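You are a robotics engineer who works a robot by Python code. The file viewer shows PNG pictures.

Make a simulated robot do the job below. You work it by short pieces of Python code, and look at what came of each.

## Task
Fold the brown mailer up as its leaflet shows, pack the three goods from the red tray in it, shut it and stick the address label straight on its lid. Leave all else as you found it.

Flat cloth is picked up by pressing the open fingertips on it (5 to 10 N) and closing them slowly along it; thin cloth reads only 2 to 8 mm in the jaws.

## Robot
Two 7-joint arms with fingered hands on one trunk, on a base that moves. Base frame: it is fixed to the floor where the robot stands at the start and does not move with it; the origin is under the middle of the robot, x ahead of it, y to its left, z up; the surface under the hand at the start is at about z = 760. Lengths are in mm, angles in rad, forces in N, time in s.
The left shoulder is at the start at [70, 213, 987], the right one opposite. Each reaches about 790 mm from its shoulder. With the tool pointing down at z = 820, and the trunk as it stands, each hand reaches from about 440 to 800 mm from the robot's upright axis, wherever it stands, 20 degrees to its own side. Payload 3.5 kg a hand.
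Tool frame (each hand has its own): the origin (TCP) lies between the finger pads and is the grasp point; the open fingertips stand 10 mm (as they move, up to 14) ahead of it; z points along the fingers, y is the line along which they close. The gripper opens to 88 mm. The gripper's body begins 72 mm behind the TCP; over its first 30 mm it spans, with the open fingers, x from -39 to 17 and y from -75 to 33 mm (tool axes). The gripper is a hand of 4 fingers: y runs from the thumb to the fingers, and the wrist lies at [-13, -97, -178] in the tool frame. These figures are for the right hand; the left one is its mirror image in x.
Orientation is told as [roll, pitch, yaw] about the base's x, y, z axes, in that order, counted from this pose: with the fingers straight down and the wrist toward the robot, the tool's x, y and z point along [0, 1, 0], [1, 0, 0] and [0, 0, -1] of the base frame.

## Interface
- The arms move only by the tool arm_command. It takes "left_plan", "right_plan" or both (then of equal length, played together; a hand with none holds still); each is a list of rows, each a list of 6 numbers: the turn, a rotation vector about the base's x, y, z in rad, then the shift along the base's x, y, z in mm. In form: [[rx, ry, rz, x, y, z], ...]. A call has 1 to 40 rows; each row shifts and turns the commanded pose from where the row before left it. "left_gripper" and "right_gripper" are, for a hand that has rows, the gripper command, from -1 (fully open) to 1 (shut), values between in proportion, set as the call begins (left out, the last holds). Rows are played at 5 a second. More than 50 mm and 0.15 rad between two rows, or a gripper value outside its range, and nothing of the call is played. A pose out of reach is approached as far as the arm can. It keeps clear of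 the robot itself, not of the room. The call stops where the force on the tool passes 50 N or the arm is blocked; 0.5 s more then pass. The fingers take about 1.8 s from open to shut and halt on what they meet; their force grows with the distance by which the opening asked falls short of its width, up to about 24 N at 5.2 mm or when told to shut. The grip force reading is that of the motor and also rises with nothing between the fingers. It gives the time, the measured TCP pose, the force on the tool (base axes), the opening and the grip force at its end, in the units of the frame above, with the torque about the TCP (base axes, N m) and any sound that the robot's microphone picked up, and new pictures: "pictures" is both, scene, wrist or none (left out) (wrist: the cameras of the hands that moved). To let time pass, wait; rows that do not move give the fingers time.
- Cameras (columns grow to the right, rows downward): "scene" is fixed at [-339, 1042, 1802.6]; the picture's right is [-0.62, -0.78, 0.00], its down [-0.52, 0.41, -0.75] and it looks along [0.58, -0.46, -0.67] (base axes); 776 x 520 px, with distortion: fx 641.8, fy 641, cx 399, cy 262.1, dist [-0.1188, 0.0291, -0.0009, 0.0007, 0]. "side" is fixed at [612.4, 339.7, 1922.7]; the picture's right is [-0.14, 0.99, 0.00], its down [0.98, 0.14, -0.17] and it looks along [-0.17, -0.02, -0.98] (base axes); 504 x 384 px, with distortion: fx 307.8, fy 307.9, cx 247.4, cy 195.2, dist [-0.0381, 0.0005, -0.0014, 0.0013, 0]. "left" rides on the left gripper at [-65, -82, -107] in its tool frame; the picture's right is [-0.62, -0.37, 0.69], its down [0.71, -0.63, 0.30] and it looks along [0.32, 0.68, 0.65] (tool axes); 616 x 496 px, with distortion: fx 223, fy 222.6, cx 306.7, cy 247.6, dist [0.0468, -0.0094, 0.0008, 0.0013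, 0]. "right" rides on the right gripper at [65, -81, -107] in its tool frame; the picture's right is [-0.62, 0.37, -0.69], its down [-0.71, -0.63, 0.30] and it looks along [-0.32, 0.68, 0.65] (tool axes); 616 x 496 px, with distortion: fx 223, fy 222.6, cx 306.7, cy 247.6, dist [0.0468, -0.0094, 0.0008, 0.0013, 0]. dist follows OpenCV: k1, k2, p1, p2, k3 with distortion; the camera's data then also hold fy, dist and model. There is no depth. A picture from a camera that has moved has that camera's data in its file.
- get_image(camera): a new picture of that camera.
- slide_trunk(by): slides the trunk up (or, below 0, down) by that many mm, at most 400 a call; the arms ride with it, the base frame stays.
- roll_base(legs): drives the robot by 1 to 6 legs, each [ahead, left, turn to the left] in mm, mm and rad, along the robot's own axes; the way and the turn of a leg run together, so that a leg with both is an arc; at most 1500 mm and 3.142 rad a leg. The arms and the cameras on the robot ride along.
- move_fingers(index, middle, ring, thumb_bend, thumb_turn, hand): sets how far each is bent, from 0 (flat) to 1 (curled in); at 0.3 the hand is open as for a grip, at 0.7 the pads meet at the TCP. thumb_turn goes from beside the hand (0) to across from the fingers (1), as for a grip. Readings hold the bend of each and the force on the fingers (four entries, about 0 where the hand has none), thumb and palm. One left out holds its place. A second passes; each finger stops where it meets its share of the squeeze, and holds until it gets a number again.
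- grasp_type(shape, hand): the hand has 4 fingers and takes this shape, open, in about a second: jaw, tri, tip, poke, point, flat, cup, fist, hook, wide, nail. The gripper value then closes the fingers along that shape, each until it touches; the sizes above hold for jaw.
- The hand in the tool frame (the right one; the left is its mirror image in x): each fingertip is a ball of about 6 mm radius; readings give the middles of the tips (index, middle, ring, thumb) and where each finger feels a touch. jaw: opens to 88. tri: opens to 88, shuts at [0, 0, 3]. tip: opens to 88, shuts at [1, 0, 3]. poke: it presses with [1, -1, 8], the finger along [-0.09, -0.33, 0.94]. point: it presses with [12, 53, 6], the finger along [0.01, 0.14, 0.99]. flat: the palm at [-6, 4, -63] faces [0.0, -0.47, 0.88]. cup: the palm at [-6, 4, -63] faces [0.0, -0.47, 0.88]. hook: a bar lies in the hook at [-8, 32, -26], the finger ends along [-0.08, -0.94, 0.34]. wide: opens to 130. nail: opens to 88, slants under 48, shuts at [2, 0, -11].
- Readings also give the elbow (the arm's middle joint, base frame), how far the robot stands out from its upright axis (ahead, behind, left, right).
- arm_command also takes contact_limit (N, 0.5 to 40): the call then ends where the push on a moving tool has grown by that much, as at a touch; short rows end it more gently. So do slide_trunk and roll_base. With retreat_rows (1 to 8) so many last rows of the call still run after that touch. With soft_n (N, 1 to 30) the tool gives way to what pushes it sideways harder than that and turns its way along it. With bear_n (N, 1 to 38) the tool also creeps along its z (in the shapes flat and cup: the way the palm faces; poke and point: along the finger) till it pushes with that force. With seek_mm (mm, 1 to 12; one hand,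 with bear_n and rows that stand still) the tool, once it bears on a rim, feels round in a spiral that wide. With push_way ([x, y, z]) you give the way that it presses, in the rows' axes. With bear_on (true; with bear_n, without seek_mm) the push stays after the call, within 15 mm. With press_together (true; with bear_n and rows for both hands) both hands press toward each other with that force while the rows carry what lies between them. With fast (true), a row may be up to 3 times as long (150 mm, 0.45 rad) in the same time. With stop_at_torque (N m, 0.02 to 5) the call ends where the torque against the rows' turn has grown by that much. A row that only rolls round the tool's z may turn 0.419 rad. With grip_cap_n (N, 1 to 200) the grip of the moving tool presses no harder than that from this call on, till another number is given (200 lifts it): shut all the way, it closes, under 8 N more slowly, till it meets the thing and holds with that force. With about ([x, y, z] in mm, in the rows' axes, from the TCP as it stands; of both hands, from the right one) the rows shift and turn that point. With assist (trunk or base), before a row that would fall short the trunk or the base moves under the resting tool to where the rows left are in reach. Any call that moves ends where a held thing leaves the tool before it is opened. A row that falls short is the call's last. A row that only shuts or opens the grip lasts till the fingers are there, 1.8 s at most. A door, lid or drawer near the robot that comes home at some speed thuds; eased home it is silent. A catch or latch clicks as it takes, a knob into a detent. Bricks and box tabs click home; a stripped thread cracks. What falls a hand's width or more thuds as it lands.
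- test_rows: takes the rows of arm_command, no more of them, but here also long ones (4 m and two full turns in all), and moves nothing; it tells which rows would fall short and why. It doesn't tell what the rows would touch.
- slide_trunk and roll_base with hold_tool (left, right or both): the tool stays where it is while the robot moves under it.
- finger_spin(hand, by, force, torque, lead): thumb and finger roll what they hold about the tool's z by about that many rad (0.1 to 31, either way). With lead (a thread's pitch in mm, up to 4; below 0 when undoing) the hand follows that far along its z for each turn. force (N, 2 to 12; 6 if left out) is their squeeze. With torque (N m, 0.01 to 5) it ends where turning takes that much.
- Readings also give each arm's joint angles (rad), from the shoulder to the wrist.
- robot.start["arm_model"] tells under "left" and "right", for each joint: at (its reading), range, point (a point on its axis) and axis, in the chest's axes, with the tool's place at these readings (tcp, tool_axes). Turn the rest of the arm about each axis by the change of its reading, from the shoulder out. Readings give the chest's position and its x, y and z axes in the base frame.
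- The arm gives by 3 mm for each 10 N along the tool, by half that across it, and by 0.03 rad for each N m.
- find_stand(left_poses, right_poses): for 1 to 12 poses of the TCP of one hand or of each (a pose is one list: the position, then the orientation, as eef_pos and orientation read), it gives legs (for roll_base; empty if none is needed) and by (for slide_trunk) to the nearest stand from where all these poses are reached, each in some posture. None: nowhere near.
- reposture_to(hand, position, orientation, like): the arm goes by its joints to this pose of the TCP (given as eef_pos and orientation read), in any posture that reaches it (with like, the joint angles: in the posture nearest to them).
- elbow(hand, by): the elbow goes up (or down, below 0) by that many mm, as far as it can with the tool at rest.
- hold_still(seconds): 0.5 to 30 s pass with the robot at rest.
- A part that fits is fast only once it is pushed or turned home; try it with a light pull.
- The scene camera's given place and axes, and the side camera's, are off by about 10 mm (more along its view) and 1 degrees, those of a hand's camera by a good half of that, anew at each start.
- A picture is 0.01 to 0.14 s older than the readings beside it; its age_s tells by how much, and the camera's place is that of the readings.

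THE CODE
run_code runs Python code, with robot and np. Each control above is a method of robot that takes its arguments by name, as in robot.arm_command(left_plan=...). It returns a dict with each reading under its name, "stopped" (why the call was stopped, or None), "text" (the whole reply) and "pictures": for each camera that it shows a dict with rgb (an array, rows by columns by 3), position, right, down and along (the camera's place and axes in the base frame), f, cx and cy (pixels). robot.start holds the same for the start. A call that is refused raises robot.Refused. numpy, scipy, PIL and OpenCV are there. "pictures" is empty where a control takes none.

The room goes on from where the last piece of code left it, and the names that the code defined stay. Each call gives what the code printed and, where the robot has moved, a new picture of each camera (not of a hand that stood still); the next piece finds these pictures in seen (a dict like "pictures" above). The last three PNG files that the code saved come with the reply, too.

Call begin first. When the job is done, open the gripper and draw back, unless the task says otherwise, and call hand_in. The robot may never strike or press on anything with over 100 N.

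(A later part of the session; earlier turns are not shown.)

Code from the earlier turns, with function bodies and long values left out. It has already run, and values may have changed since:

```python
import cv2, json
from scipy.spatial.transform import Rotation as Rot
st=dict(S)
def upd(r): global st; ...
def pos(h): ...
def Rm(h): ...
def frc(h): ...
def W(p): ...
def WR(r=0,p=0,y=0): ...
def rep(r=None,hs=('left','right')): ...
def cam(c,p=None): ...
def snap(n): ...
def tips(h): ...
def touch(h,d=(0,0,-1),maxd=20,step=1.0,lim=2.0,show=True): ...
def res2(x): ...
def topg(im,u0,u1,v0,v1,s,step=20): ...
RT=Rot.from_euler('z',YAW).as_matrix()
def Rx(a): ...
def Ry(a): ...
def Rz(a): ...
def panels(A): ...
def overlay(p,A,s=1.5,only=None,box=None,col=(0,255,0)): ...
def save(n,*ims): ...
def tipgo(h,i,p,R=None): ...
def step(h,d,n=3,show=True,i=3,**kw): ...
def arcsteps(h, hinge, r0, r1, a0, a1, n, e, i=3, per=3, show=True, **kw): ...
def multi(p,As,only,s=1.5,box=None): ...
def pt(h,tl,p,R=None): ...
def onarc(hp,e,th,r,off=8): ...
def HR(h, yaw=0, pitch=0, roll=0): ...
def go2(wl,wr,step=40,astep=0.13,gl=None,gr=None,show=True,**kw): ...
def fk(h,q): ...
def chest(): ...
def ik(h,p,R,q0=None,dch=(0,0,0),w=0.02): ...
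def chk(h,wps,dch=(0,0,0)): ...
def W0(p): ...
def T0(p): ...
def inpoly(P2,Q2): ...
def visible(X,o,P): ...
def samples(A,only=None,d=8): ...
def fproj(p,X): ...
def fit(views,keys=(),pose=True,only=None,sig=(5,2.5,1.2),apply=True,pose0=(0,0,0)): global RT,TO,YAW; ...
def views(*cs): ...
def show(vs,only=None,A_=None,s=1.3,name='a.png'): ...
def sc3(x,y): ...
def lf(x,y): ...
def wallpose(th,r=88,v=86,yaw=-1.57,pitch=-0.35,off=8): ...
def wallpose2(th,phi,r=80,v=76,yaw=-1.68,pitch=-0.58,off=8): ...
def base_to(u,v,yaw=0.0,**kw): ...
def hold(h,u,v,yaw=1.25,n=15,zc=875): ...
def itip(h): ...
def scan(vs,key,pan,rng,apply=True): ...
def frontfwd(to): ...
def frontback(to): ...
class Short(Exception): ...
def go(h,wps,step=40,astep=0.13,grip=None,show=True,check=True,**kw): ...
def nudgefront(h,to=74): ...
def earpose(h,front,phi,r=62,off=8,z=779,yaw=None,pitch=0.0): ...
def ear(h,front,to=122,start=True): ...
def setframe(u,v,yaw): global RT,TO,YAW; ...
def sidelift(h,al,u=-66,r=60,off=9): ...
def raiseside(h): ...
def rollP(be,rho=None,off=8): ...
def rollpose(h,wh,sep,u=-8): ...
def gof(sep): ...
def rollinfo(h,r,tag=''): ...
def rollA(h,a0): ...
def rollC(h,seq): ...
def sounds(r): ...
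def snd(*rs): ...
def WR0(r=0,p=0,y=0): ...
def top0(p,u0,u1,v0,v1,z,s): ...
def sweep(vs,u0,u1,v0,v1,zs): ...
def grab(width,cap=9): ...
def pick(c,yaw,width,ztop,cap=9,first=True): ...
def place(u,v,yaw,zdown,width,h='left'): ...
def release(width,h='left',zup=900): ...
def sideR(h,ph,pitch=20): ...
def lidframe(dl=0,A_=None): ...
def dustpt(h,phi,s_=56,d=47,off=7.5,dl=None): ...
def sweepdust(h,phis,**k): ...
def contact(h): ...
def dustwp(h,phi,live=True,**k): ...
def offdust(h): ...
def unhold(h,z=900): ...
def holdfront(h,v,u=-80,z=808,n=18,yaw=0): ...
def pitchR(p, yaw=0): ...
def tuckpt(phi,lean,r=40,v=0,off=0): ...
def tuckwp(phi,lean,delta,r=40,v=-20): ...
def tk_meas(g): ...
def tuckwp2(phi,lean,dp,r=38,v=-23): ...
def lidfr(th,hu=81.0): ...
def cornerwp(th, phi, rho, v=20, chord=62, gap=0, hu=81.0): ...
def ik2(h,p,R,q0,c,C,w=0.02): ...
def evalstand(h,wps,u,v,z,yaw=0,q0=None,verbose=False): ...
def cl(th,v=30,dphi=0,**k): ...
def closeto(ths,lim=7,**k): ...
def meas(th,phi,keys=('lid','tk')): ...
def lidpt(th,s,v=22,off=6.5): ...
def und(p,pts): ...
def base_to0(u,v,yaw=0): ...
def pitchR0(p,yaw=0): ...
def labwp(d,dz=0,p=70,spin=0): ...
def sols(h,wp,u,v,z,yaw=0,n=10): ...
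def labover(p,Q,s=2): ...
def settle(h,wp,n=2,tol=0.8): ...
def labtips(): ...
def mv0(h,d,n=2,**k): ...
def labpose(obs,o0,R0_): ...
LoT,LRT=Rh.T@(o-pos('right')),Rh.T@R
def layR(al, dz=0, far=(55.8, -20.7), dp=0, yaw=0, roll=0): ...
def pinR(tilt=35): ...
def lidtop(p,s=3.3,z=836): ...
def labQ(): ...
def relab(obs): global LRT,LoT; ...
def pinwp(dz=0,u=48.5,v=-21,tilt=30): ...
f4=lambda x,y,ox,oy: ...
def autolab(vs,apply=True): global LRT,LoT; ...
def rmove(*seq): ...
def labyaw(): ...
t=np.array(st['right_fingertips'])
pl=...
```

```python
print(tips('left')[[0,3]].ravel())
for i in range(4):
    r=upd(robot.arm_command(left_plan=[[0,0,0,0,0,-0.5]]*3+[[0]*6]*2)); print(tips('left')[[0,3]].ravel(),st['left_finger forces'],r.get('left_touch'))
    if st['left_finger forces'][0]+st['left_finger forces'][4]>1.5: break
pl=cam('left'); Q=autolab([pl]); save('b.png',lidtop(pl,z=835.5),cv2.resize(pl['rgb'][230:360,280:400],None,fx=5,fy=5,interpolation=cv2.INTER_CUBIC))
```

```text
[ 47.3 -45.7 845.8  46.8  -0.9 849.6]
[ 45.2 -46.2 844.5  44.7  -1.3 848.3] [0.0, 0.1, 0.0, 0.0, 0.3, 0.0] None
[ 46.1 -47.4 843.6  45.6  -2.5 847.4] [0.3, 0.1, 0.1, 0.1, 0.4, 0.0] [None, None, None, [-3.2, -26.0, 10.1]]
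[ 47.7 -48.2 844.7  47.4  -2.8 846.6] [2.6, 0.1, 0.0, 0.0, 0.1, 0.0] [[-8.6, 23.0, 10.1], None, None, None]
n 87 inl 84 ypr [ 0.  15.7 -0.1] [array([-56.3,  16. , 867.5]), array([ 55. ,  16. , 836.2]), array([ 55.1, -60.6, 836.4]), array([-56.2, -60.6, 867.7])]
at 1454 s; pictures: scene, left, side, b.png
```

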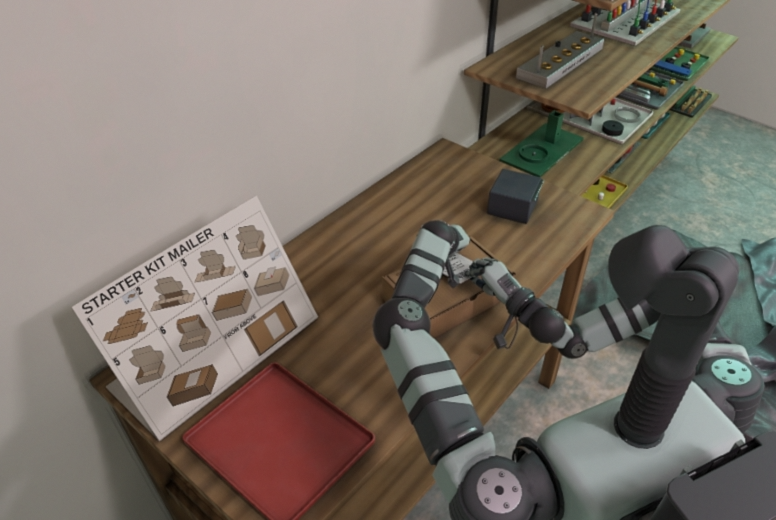

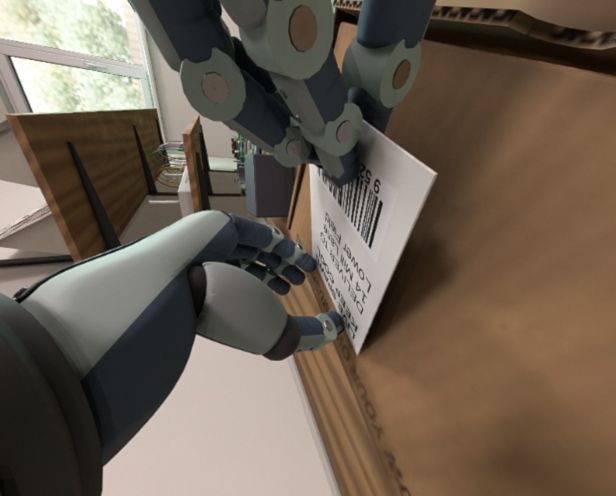

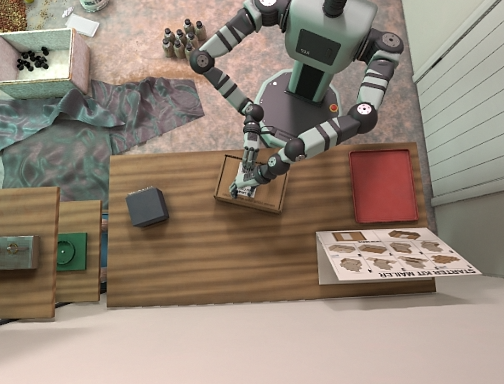

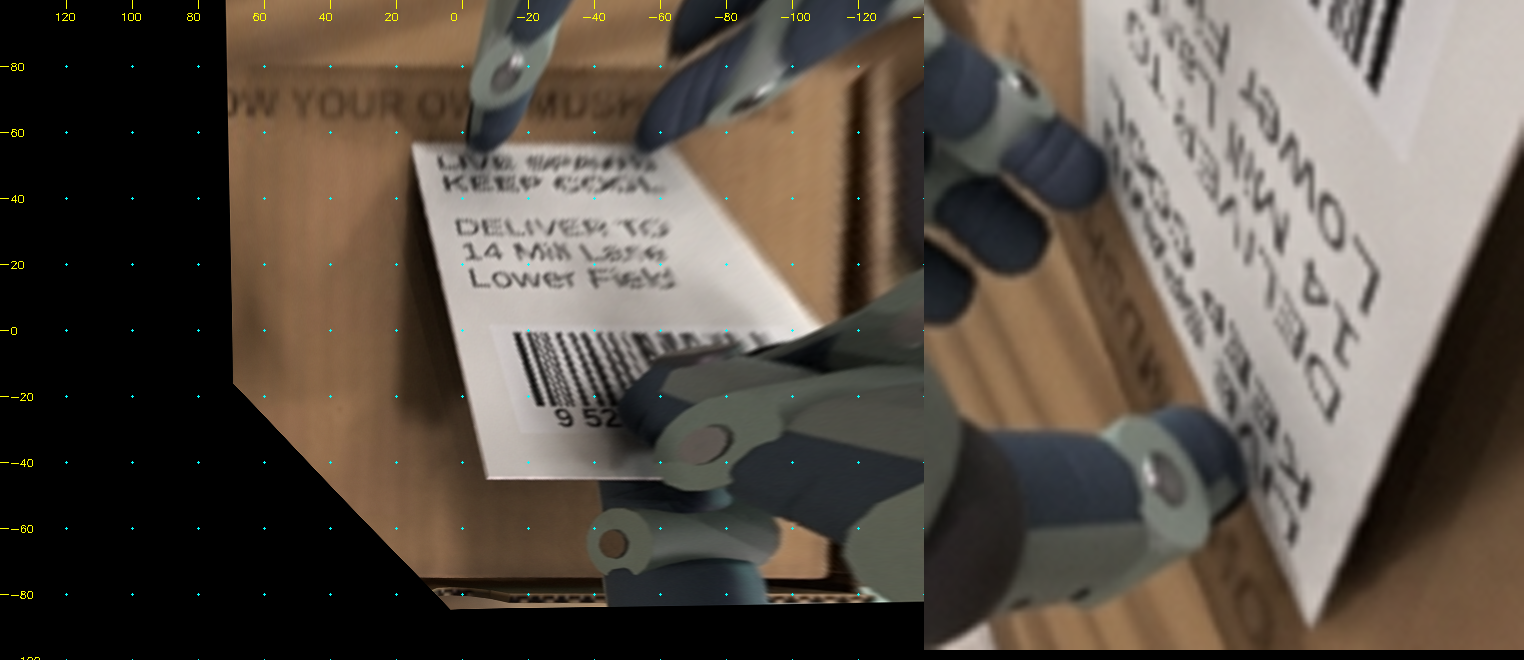

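```python
r=upd(robot.arm_command(left_plan=[[0]*6]*8,bear_n=6,bear_on=True,push_way=[0,0,-1])); rep(r,('left',)); print(tips('left')[[0,3]].ravel(),snd(r))
pl=cam('left'); Q=autolab([pl])
r=upd(robot.move_fingers(hand='right',index=0.5,middle=0.5,ring=0.5)); rep(r); print(tips('right'),snd(r))
pl=cam('left'); Q=autolab([pl]); save('b.png',lidtop(pl,z=835.5))
```

```text
left pT [ 48.3 -24.8 848.7] oT [0.531, -0.053, -1.472] FT [1.1 1.5 6.1] w 30.2 ff [4.6, 0.1, 0.0, 0.0, 1.6, 0.0]
[ 47.6 -47.8 844.6  47.   -2.2 844.9] []
n 83 inl 83 ypr [-0.  15.9 -0.1] [array([-56. ,  16.3, 868.2]), array([ 55.2,  16.2, 836.5]), array([ 55.2, -60.4, 836.7]), array([-56. , -60.3, 868.4])]
left pT [ 48.4 -25.  848.7] oT [0.531, -0.054, -1.474] FT [0.4 0.6 6.7] w 32.2 ff [4.7, 0.0, 0.0, 0.0, 1.6, 0.1]
right pT [-47.6 -18.6 865. ] oT [-0.253, -1.079, 0.313] FT [-0.4 -0.5 -0.3] w 4.3 ff [0.1, 0.1, 0.0, 0.1, 0.3, 0.0]
[[-37.6 -13.2 872.3]
 [-36.6 -25.6 878.4]
 [-36.9 -40.  879.4]
 [-48.6 -19.3 858.3]] []
n 82 inl 81 ypr [-0.1 17.2 -0.2] [array([-55.5,  16.5, 870.9]), array([ 54.9,  16.3, 836.7]), array([ 54.9, -60.3, 836.9]), array([-55.6, -60.1, 871.1])]
at 1457 s; pictures: scene, right, side, b.png
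```

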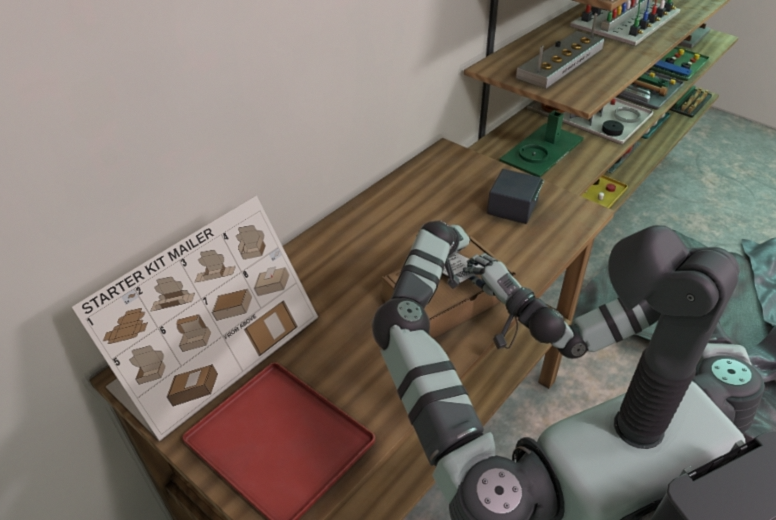

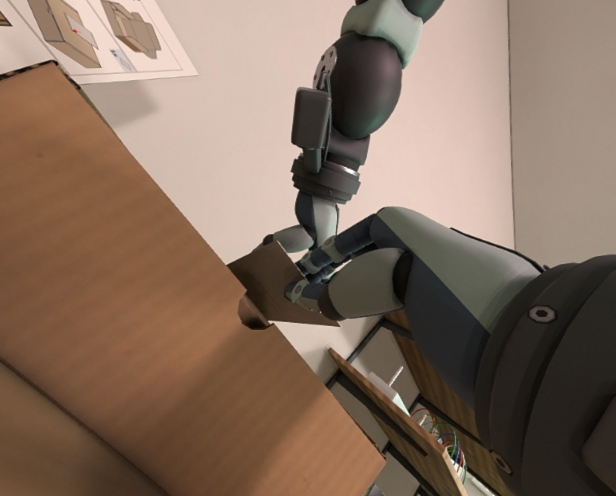

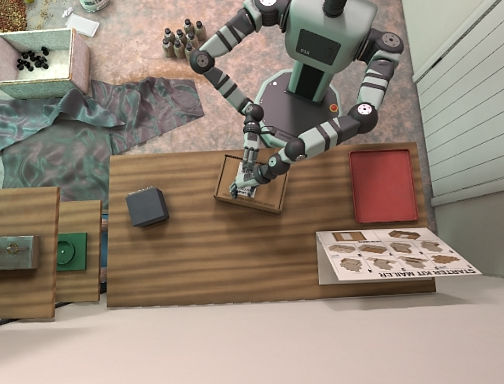

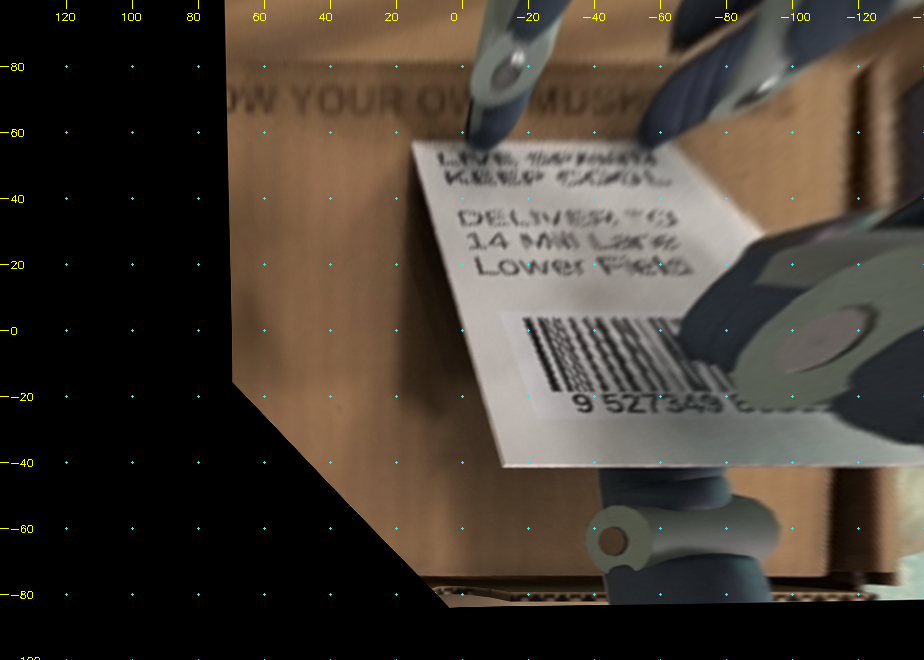

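```python
r=upd(robot.move_fingers(hand='right',index=0.35,middle=0.35,ring=0.35))
r=touch('right',maxd=10,step=1.0,lim=1.5); print(tips('right')[3],st['left_finger forces'],r.get('right_touch'))
if r['stopped']: upd(robot.arm_command(right_plan=[[0,0,0,0,0,1.0]]*2))
pl=cam('left'); save('a.png',cv2.resize(pl['rgb'],None,fx=1.5,fy=1.5))
r=upd(robot.arm_command(right_plan=[[0,0,0,*map(float,RT@np.array([-1.5,0,0]))]]*20,contact_limit=4)); rep(r); print(snd(r),tips('right')[3])
upd(robot.hold_still(seconds=0.5)); pl=cam('left'); save('b.png',lidtop(pl,z=835.5))
```

```text
right pT [-49.6 -17.4 854.9] oT [-0.253, -1.079, 0.313] FT [-0.4  0.4 -0.4] w 28.8 ff [0.0, 0.1, 0.0, 0.0, 0.4, 0.0]
[-50.6 -18.1 848.2] [1.8, 0.0, 0.1, 0.1, 3.3, 0.1] None
left pT [ 46.9 -25.1 847.5] oT [0.524, -0.047, -1.472] FT [-1.4  0.3  6.9] w 30.9 ff [1.4, 0.1, 0.1, 0.0, 5.0, 0.0]
right pT [-80.5 -19.5 855.6] oT [-0.253, -1.079, 0.313] FT [1.1 0.6 1. ] w 39.5 ff [0.0, 0.0, 0.0, 0.0, 0.0, 0.0]
[] [-81.4 -20.1 848.9]
at 1466 s; pictures: scene, right, side, a.png, b.png
```

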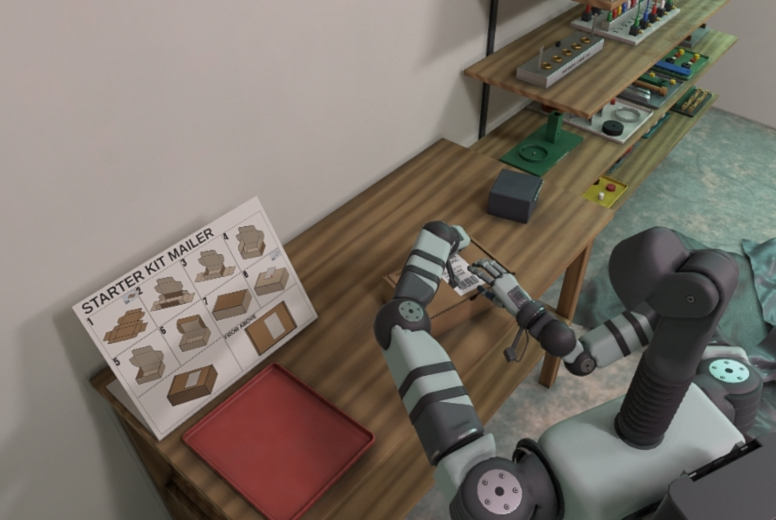

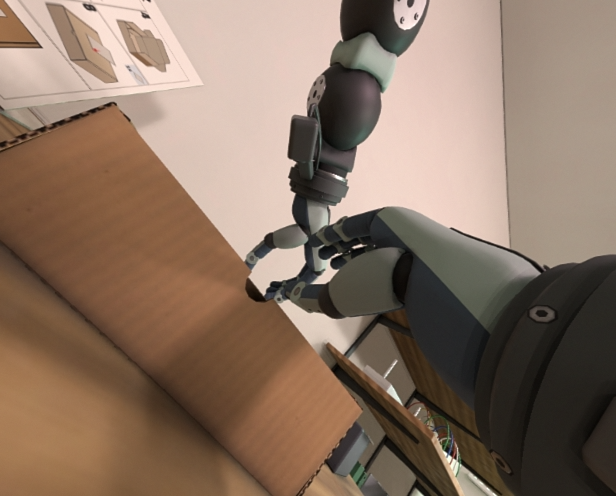

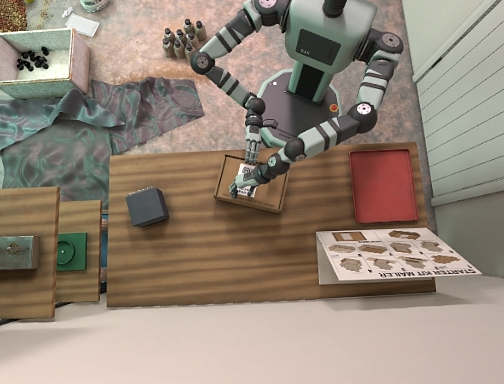

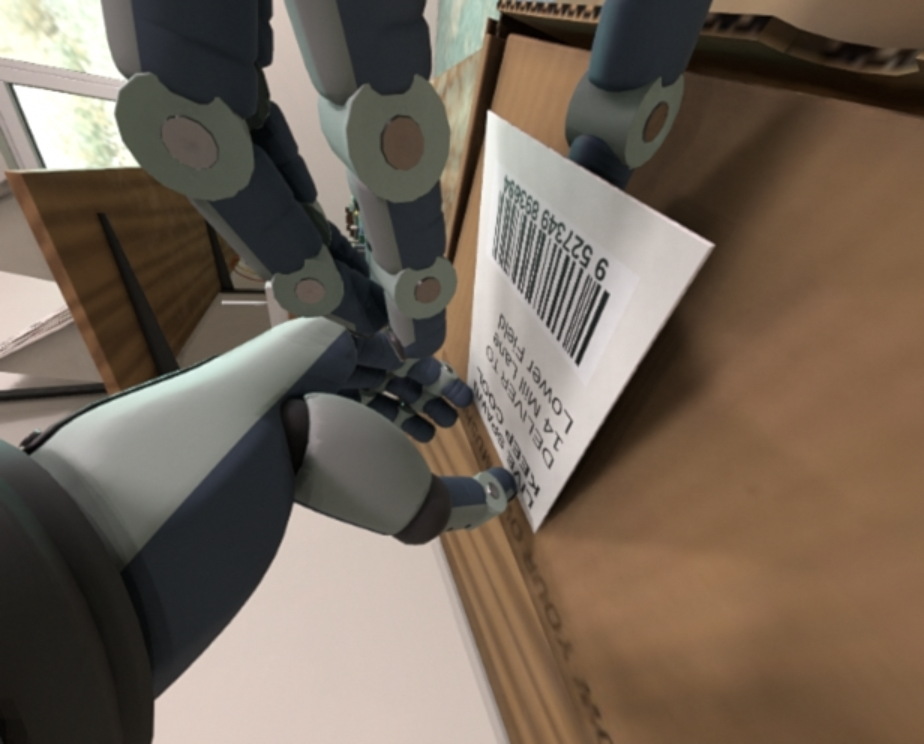

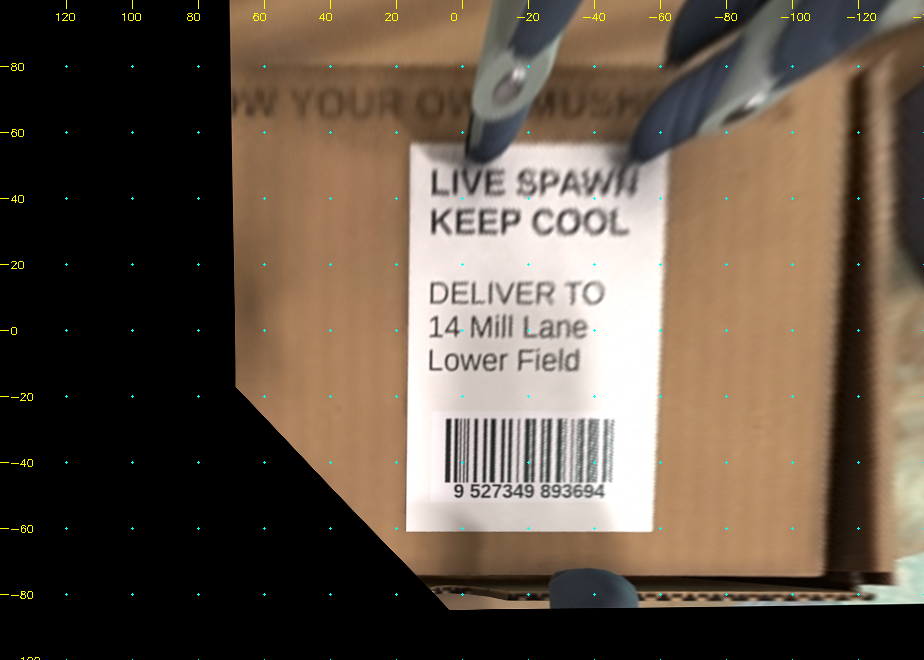

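```python
go('right',[(W([-110,-40,885]),None),(W([-120,-190,930]),pitchR(55,0.1))],step=20,grip=-1)
def lifttips(dz=8): return upd(robot.arm_command(left_plan=[[0,0,0,0,0,dz/4]]*4))
Rpin=Rm('left').copy()
def pressat(u,v,n=8,R=None):
    R=Rpin if R is None else R; t=np.array(st['left_fingertips'])
    go('left',[pt('left',(t[0]+t[3])/2,[u,v,849],R)],step=10,show=False)
    r0=touch('left',maxd=12,step=1.0,lim=2.5,show=False)
    r=upd(robot.arm_command(left_plan=[[0]*6]*10,bear_n=n,push_way=[0,0,-1])); print((u,v),tips('left')[[0,3]].ravel(),st['left_finger forces'],frc('left'),[s for s in snd(r0,r) if 'stopped' not in s])
    lifttips()
lifttips()
for u in (0,25,-25): pressat(u,-21)
upd(robot.hold_still(seconds=0.5)); pl=cam('left'); save('b.png',lidtop(pl,z=835.5))
```

```text
right pT [-120.6 -188.2  927.5] oT [-0.003, -0.959, 0.105] FT [ 0.1 -1.1  0.5] w 82.3 ff [0.0, 0.0, 0.0, 0.0, 0.0, 0.0]
(0, -21) [  0.5 -43.2 842.   -0.7   2.  842.3] [6.6, 0.0, 0.0, 0.1, 2.3, 0.0] [-0.2  0.9  9.2] []
(25, -21) [ 26.8 -42.6 843.1  26.9   2.9 843.4] [4.9, 0.0, 0.0, 0.0, 3.6, 0.1] [-0.6  2.2  8.4] []
(-25, -21) [-25.8 -42.8 841.4 -26.7   2.7 842. ] [4.1, 0.0, 0.1, 0.1, 3.5, 0.0] [-0.4  0.5  7.3] []
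at 1495 s; pictures: scene, right, left, side, b.png
```

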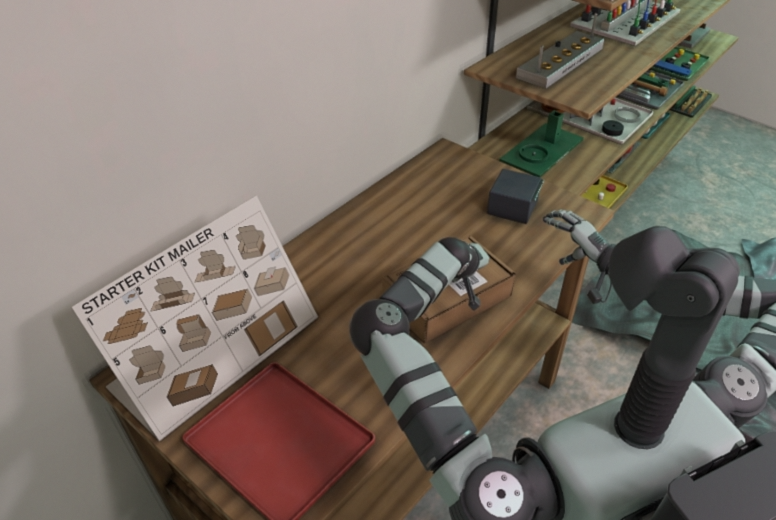

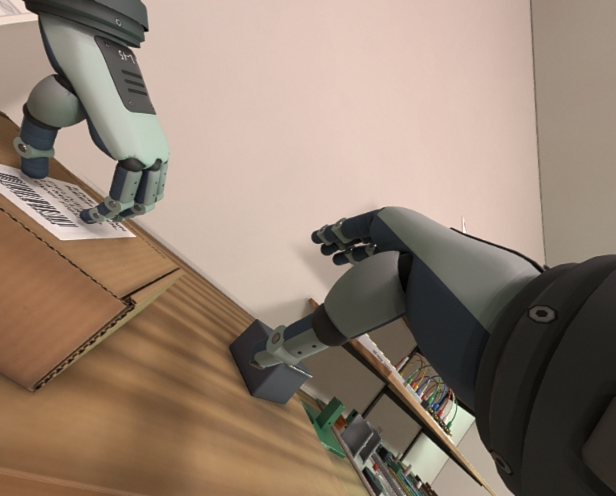

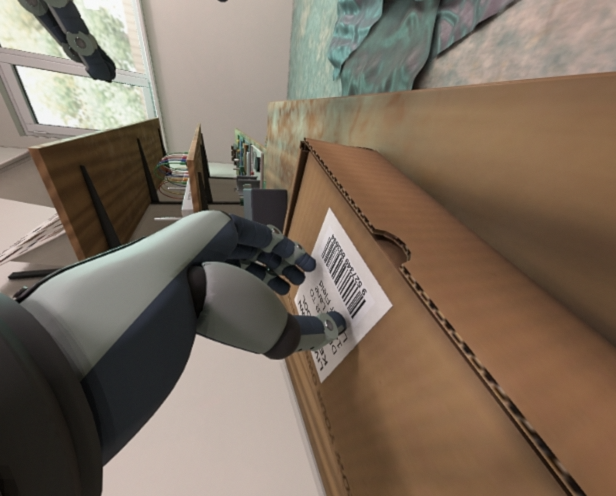

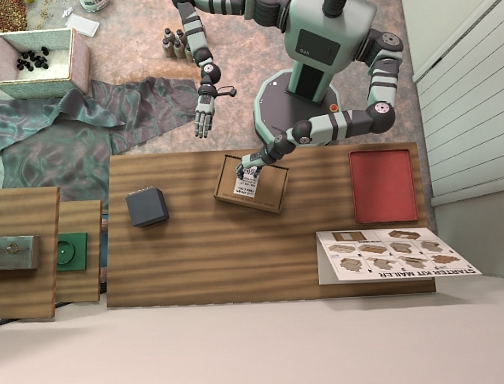

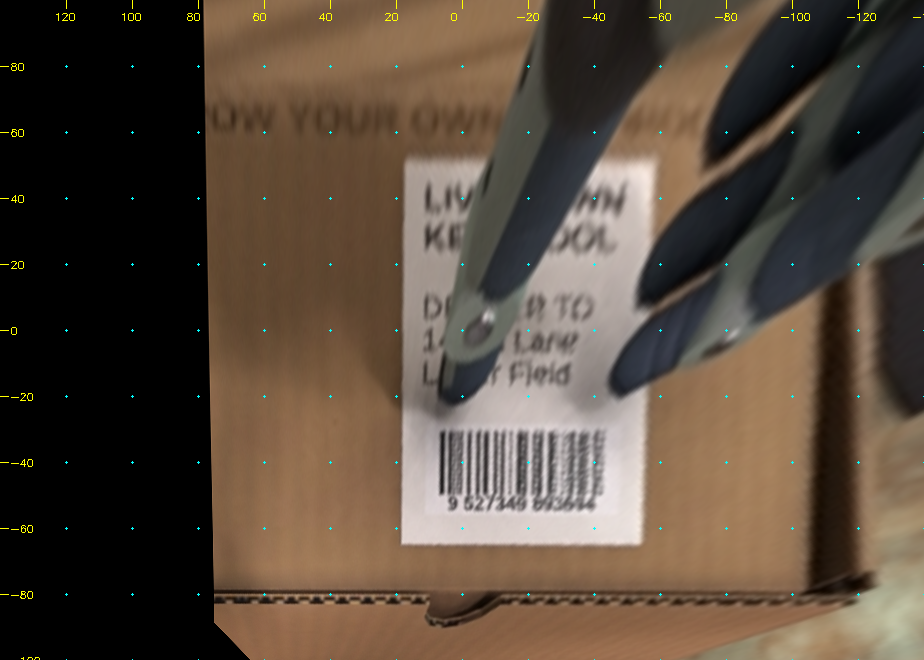

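```python
r=upd(robot.arm_command(left_plan=[[0,0,0,0,0,1]]*2+[[0]*6]*5,left_gripper=gof(56)))
for u in (-50,-12,46): pressat(u,-21,n=8)
r=upd(robot.arm_command(left_plan=[[0,0,0,0,0,1]]*2+[[0]*6]*8,left_gripper=gof(18)))
for u in (35,-2,-40): pressat(u,-21,n=8)
go('left',[(W([-20,30,900]),None),(W([20,90,930]),WR(0,0,-0.6))],step=25); upd(robot.hold_still(seconds=0.8)); pA=cam('left'); save('b.png',lidtop(pA,z=834.5,s=4))
```

```text
(-50, -21) [-50.3 -50.2 839.6 -50.4   8.  840.8] [1.1, 0.1, 0.1, 0.0, 7.6, 0.0] [-0.6  0.8  9.8] []
(-12, -21) [ -9.1 -47.1 839.9 -11.3   8.  840.5] [4.6, 0.0, 0.1, 0.0, 5.3, 0.0] [-1.5  2.1 10. ] []
(46, -21) [ 48.3 -49.  842.7  48.1   8.4 842.4] [2.5, 0.0, 0.1, 0.1, 6.5, 0.0] [-1.6  0.4  8.7] []
(35, -21) [ 32.1 -29.5 843.2  35.4 -11.6 844.5] [9.6, 0.0, 0.0, 0.1, 0.0, 0.0] [-0.8  1.7  9.8] []
(-2, -21) [ -6.2 -29.1 841.9  -3.  -10.6 843.5] [8.1, 0.0, 0.0, 0.0, 0.1, 0.0] [1.7 0.8 8.1] []
(-40, -21) [-42.1 -30.1 840.5 -38.9 -11.4 842.1] [7.3, 0.0, 0.1, 0.0, 0.0, 0.0] [0.2 0.8 7.8] []
left pT [ 22.1  90.8 930. ] oT [-0.001, 0.006, -0.601] FT [-0.1 -0.1  0.5] w 6.1 ff [0.0, 0.0, 0.1, 0.0, 0.0, 0.1]
at 1546 s; pictures: scene, left, side, b.png
```

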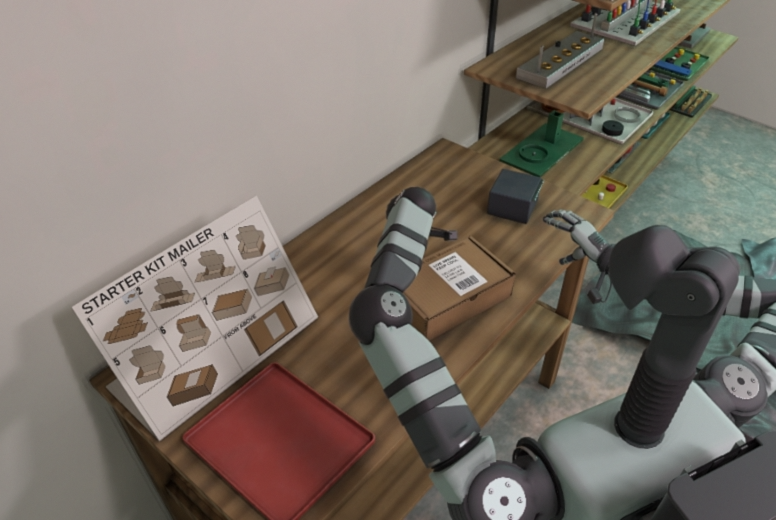

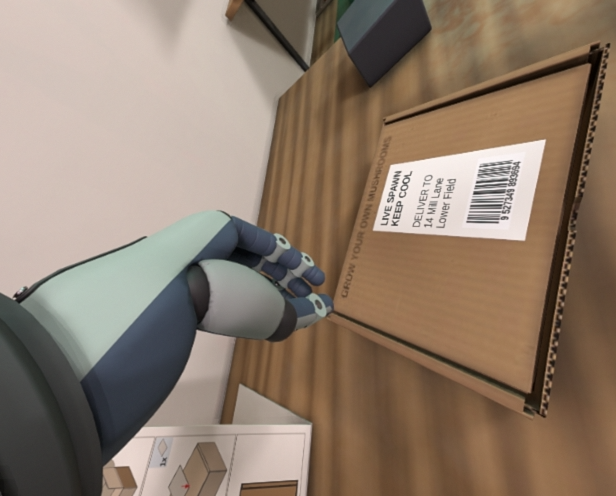

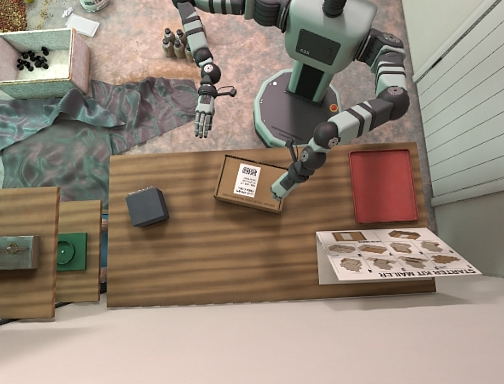

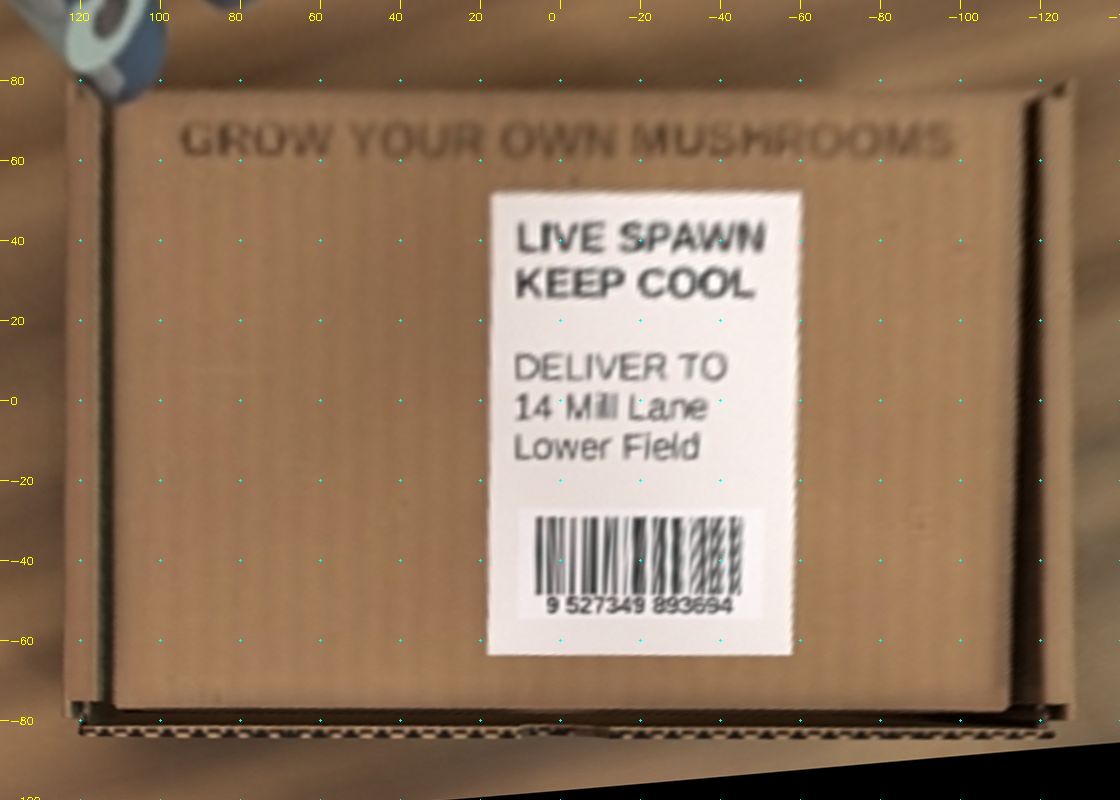

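```python
Rr=pitchR(45,0.15)
go('right',[(W([-90,-130,900]),Rr),(W([-52,-92,865]),Rr)],step=20,grip=1,grip_cap_n=10); upd(robot.hold_still(seconds=1.0))
go('right',[(W([-52,-92,850]),Rr)],step=4,show=False,contact_limit=3); touch('right',maxd=12,step=1,lim=2.5,show=False)
r=upd(robot.arm_command(right_plan=[[0]*6]*6,bear_n=7,bear_on=True,push_way=[0,0,-1])); rep(r,('right',)); print(tips('right'))
t=np.array(st['left_fingertips'])
go('left',[pt('left',(t[0]+t[3])/2,[45,20,900],Rpin),pt('left',(t[0]+t[3])/2,[32,-10,850],Rpin)],step=15,show=False)
touch('left',maxd=12,step=1,lim=2,show=False)
r=upd(robot.arm_command(left_plan=[[0]*6]*5,bear_n=4,push_way=[0,0,-1])); print(tips('left')[[0,3]].ravel(),RT.T@frc('left'))
for i in range(4):
    r=upd(robot.arm_command(left_plan=[[0,0,0,*map(float,RT@np.array([0.7,0,0]))]]*3+[[0]*6]*2)); print(tips('left')[[0,3]].ravel(),(RT.T@np.array(r['left_mean force'])).round(1),st['left_finger forces'],snd(r))
lifttips(10)
r=upd(robot.arm_command(right_plan=[[0,0,0,0,0,3]]*4))
go('right',[(W([-90,-130,900]),Rr),(W([-120,-190,930]),pitchR(55,0.1))],step=20,grip=-1,show=False)
go('left',[(W([30,40,900]),None),(W([20,90,930]),WR(0,0,-0.6))],step=25); upd(robot.hold_still(seconds=0.8)); pB=cam('left'); save('b.png',lidtop(pA,z=834.5,s=3.3),lidtop(pB,z=834.5,s=3.3))
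```

```text
right pT [-54.  -90.5 865.7] oT [0.003, -0.785, 0.146] FT [ 0.3 -0.1  0.4] w 28.9 ff [0.1, 0.0, 0.1, 0.0, 0.1, 0.0]
right pT [-53.5 -92.3 840. ] oT [0.006, -0.792, 0.145] FT [-3.4 -1.1  7.1] w 0.1 ff [0.0, 0.0, 0.1, 0.0, 17.1, 0.1]
[[ -48.7  -85.3  839.7]
 [ -48.9 -101.1  838.9]
 [ -48.2 -115.1  841. ]
 [ -52.5  -93.2  839.2]]
[ 30.9 -19.9 843.3  33.9  -1.1 844.8] [ 2.4 -1.1  5.4]
[ 30.8 -20.2 843.1  33.6  -0.9 845.8] [-0.9 -1.5  5.2] [4.9, 0.0, 0.1, 0.0, 0.0, 0.1] []
[ 31.6 -19.5 843.6  35.9  -0.9 845.5] [-0.5  0.2  4.5] [4.4, 0.0, 0.1, 0.1, 0.1, 0.1] []
[ 36.5 -20.  842.3  39.3  -1.1 843.9] [-1.1  0.2  4.1] [3.9, 0.0, 0.0, 0.0, 0.0, 0.0] []
[ 37.7 -20.  840.8  40.2  -2.  843.5] [-1.6  1.   5.2] [5.6, 0.0, 0.1, 0.1, 0.1, 0.0] []
left pT [ 21.7  87.8 932.1] oT [0.006, -0.005, -0.601] FT [-0.4  0.5  0.1] w 5.7 ff [0.0, 0.1, 0.0, 0.0, 0.0, 0.1]
at 1575 s; pictures: scene, side, b.png
```

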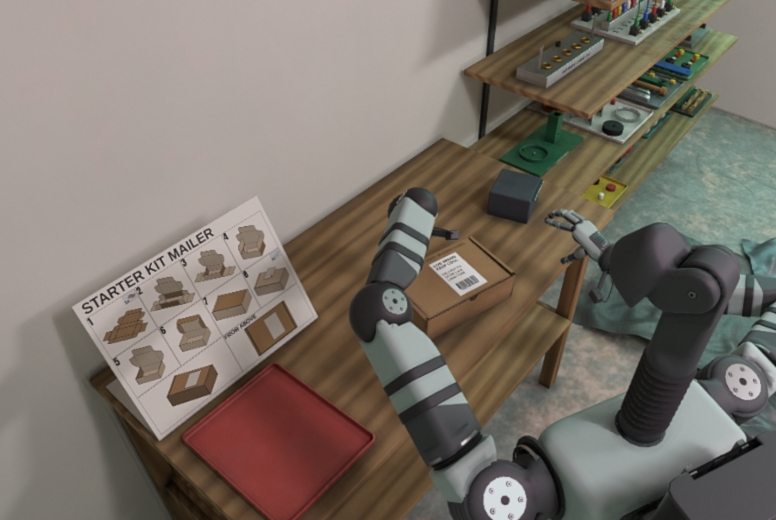

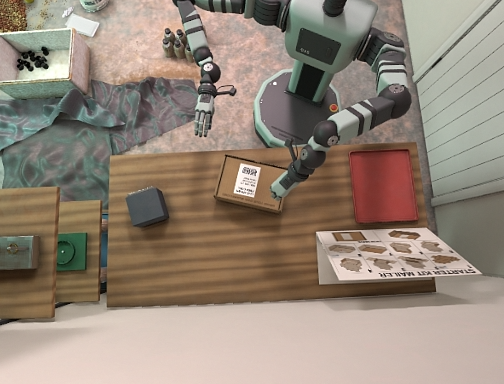

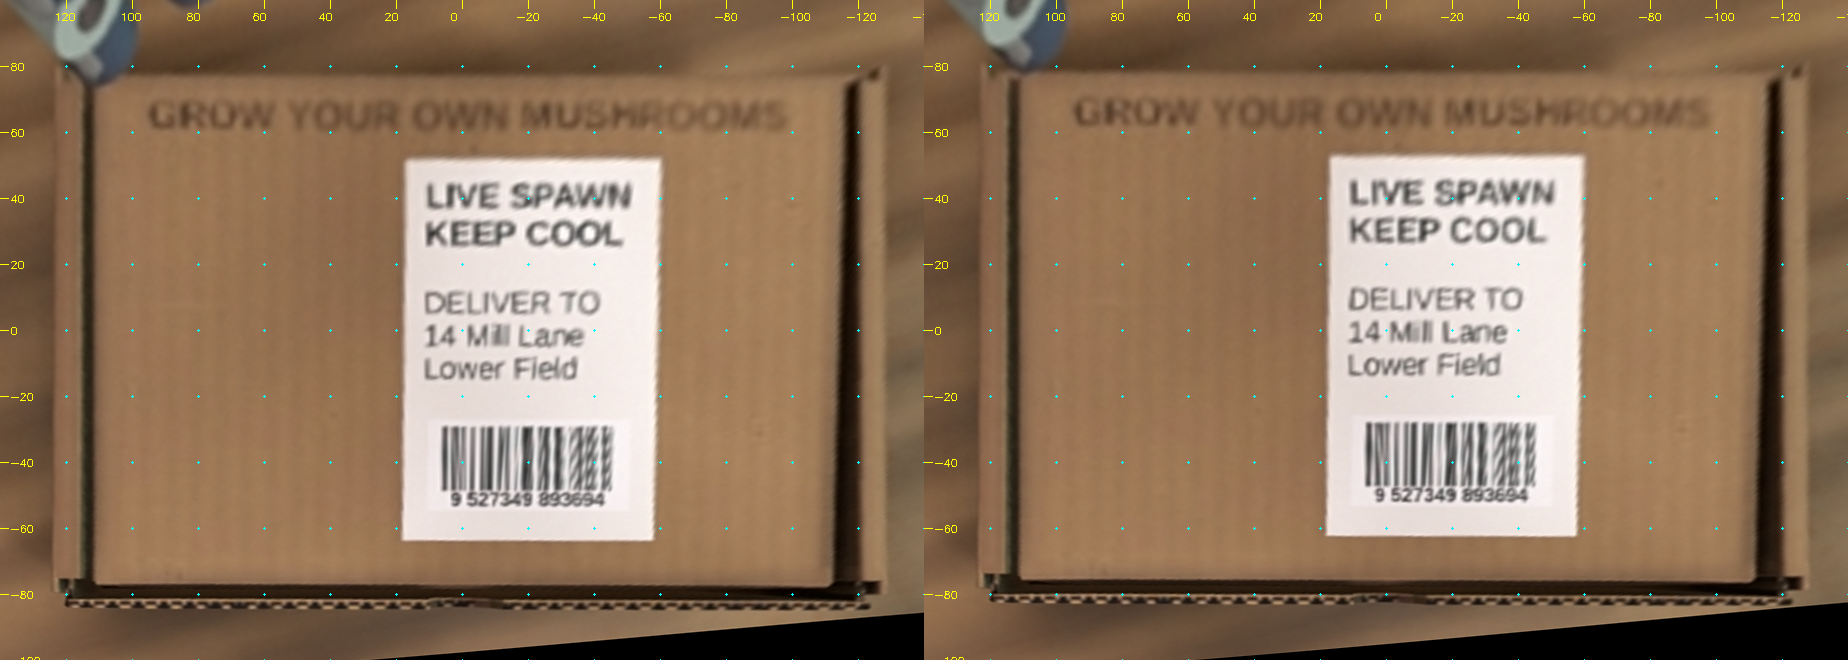

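```python
t=np.array(st['left_fingertips'])
go('left',[pt('left',(t[0]+t[3])/2,[20,75,890],Rpin),pt('left',(t[0]+t[3])/2,[20,70,850],Rpin)],step=15,show=False)
touch('left',maxd=12,step=1,lim=2,show=False)
r=upd(robot.arm_command(left_plan=[[0]*6]*6,bear_n=8,bear_on=True,push_way=[0,0,-1])); rep(r,('left',))
Rr=pitchR(38,0); tm=np.array(st['right_fingertips'][1]); print(st['right_fingertips'])
go('right',[pt('right',tm,[-60,-60,930],Rr),pt('right',tm,[-50,-25,890],Rr),pt('right',tm,[-48,-25,852],Rr)],step=15,show=False,contact_limit=4); print(tips('right'))
touch('right',maxd=16,step=1,lim=2,show=False)
r=upd(robot.arm_command(right_plan=[[0]*6]*5,bear_n=4,push_way=[0,0,-1])); print(tips('right')[:2].ravel(),RT.T@frc('right'),r.get('right_touch'))
for i in range(5):
    r=upd(robot.arm_command(right_plan=[[0,0,0,*map(float,RT@np.array([0.7,0,0]))]]*3+[[0]*6]*3)); f=RT.T@np.array(r['right_mean force']); print(tips('right')[:2].ravel(),f.round(1),st['right_finger forces'],snd(r))
    if abs(f[0])>5: break
r=upd(robot.arm_command(right_plan=[[0,0,0,0,0,3]]*4)); lifttips(10)
go('right',[(pos('right')+RT@[-25,0,40],None),(W([-120,-190,930]),pitchR(50,0.1))],step=20,show=False)
go('left',[(W([20,80,900]),None),(W([20,90,930]),WR(0,0,-0.6))],step=25); upd(robot.hold_still(seconds=0.8)); pC=cam('left'); save('b.png',lidtop(pB,z=834.5,s=3.3),lidtop(pC,z=834.5,s=3.3))
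```

```text
left pT [ 19.9  68.3 846.8] oT [0.524, -0.055, -1.474] FT [ 0.9 -0.5  8. ] w 6.7 ff [7.9, 0.1, 0.0, 0.0, 0.0, 0.1]
[[5.7, 46.8, 3.4], [-10.3, 50.1, 3.4], [-23.0, 51.4, 0.2], [0.2, -50.0, 0.2]]
[[ -50.8   -8.1  849.5]
 [ -48.2  -24.1  851.5]
 [ -49.2  -36.7  854.9]
 [-129.   -13.6  792.3]]
[-48.2  -9.5 838.4 -48.  -25.  837. ] [-0.1  1.1  2.4] [[5.3, 47.3, 5.8], [-10.0, 47.8, 6.3], None, None]
[-48.   -9.9 838.1 -47.8 -23.7 838.5] [-1.1  0.8  3.4] [0.9, 2.7, 0.0, 0.0, 0.1, 0.0] []
[-47.8  -8.8 836.9 -44.6 -23.6 837.7] [-1.1  0.3  4.7] [4.0, 1.1, 0.0, 0.0, 0.0, 0.1] []
[-47.5 -10.4 838.1 -43.  -23.9 841.6] [-1.1  0.4  7.5] [7.5, 0.0, 0.0, 0.0, 0.0, 0.1] []
[-45.7  -9.3 835.  -41.1 -23.  840.2] [-2.9  0.2  8.1] [8.2, 0.0, 0.0, 0.0, 0.1, 0.0] []
[-45.1  -8.5 836.3 -39.1 -22.8 842. ] [-5.3  0.3  9.4] [9.6, 0.0, 0.0, 0.0, 0.0, 0.1] []
left pT [ 21.1  88.4 928.3] oT [0.001, 0.004, -0.599] FT [ 0.3 -0.1  0.2] w 6.5 ff [0.1, 0.0, 0.0, 0.0, 0.0, 0.0]
at 1620 s; pictures: scene, right, side, b.png
```

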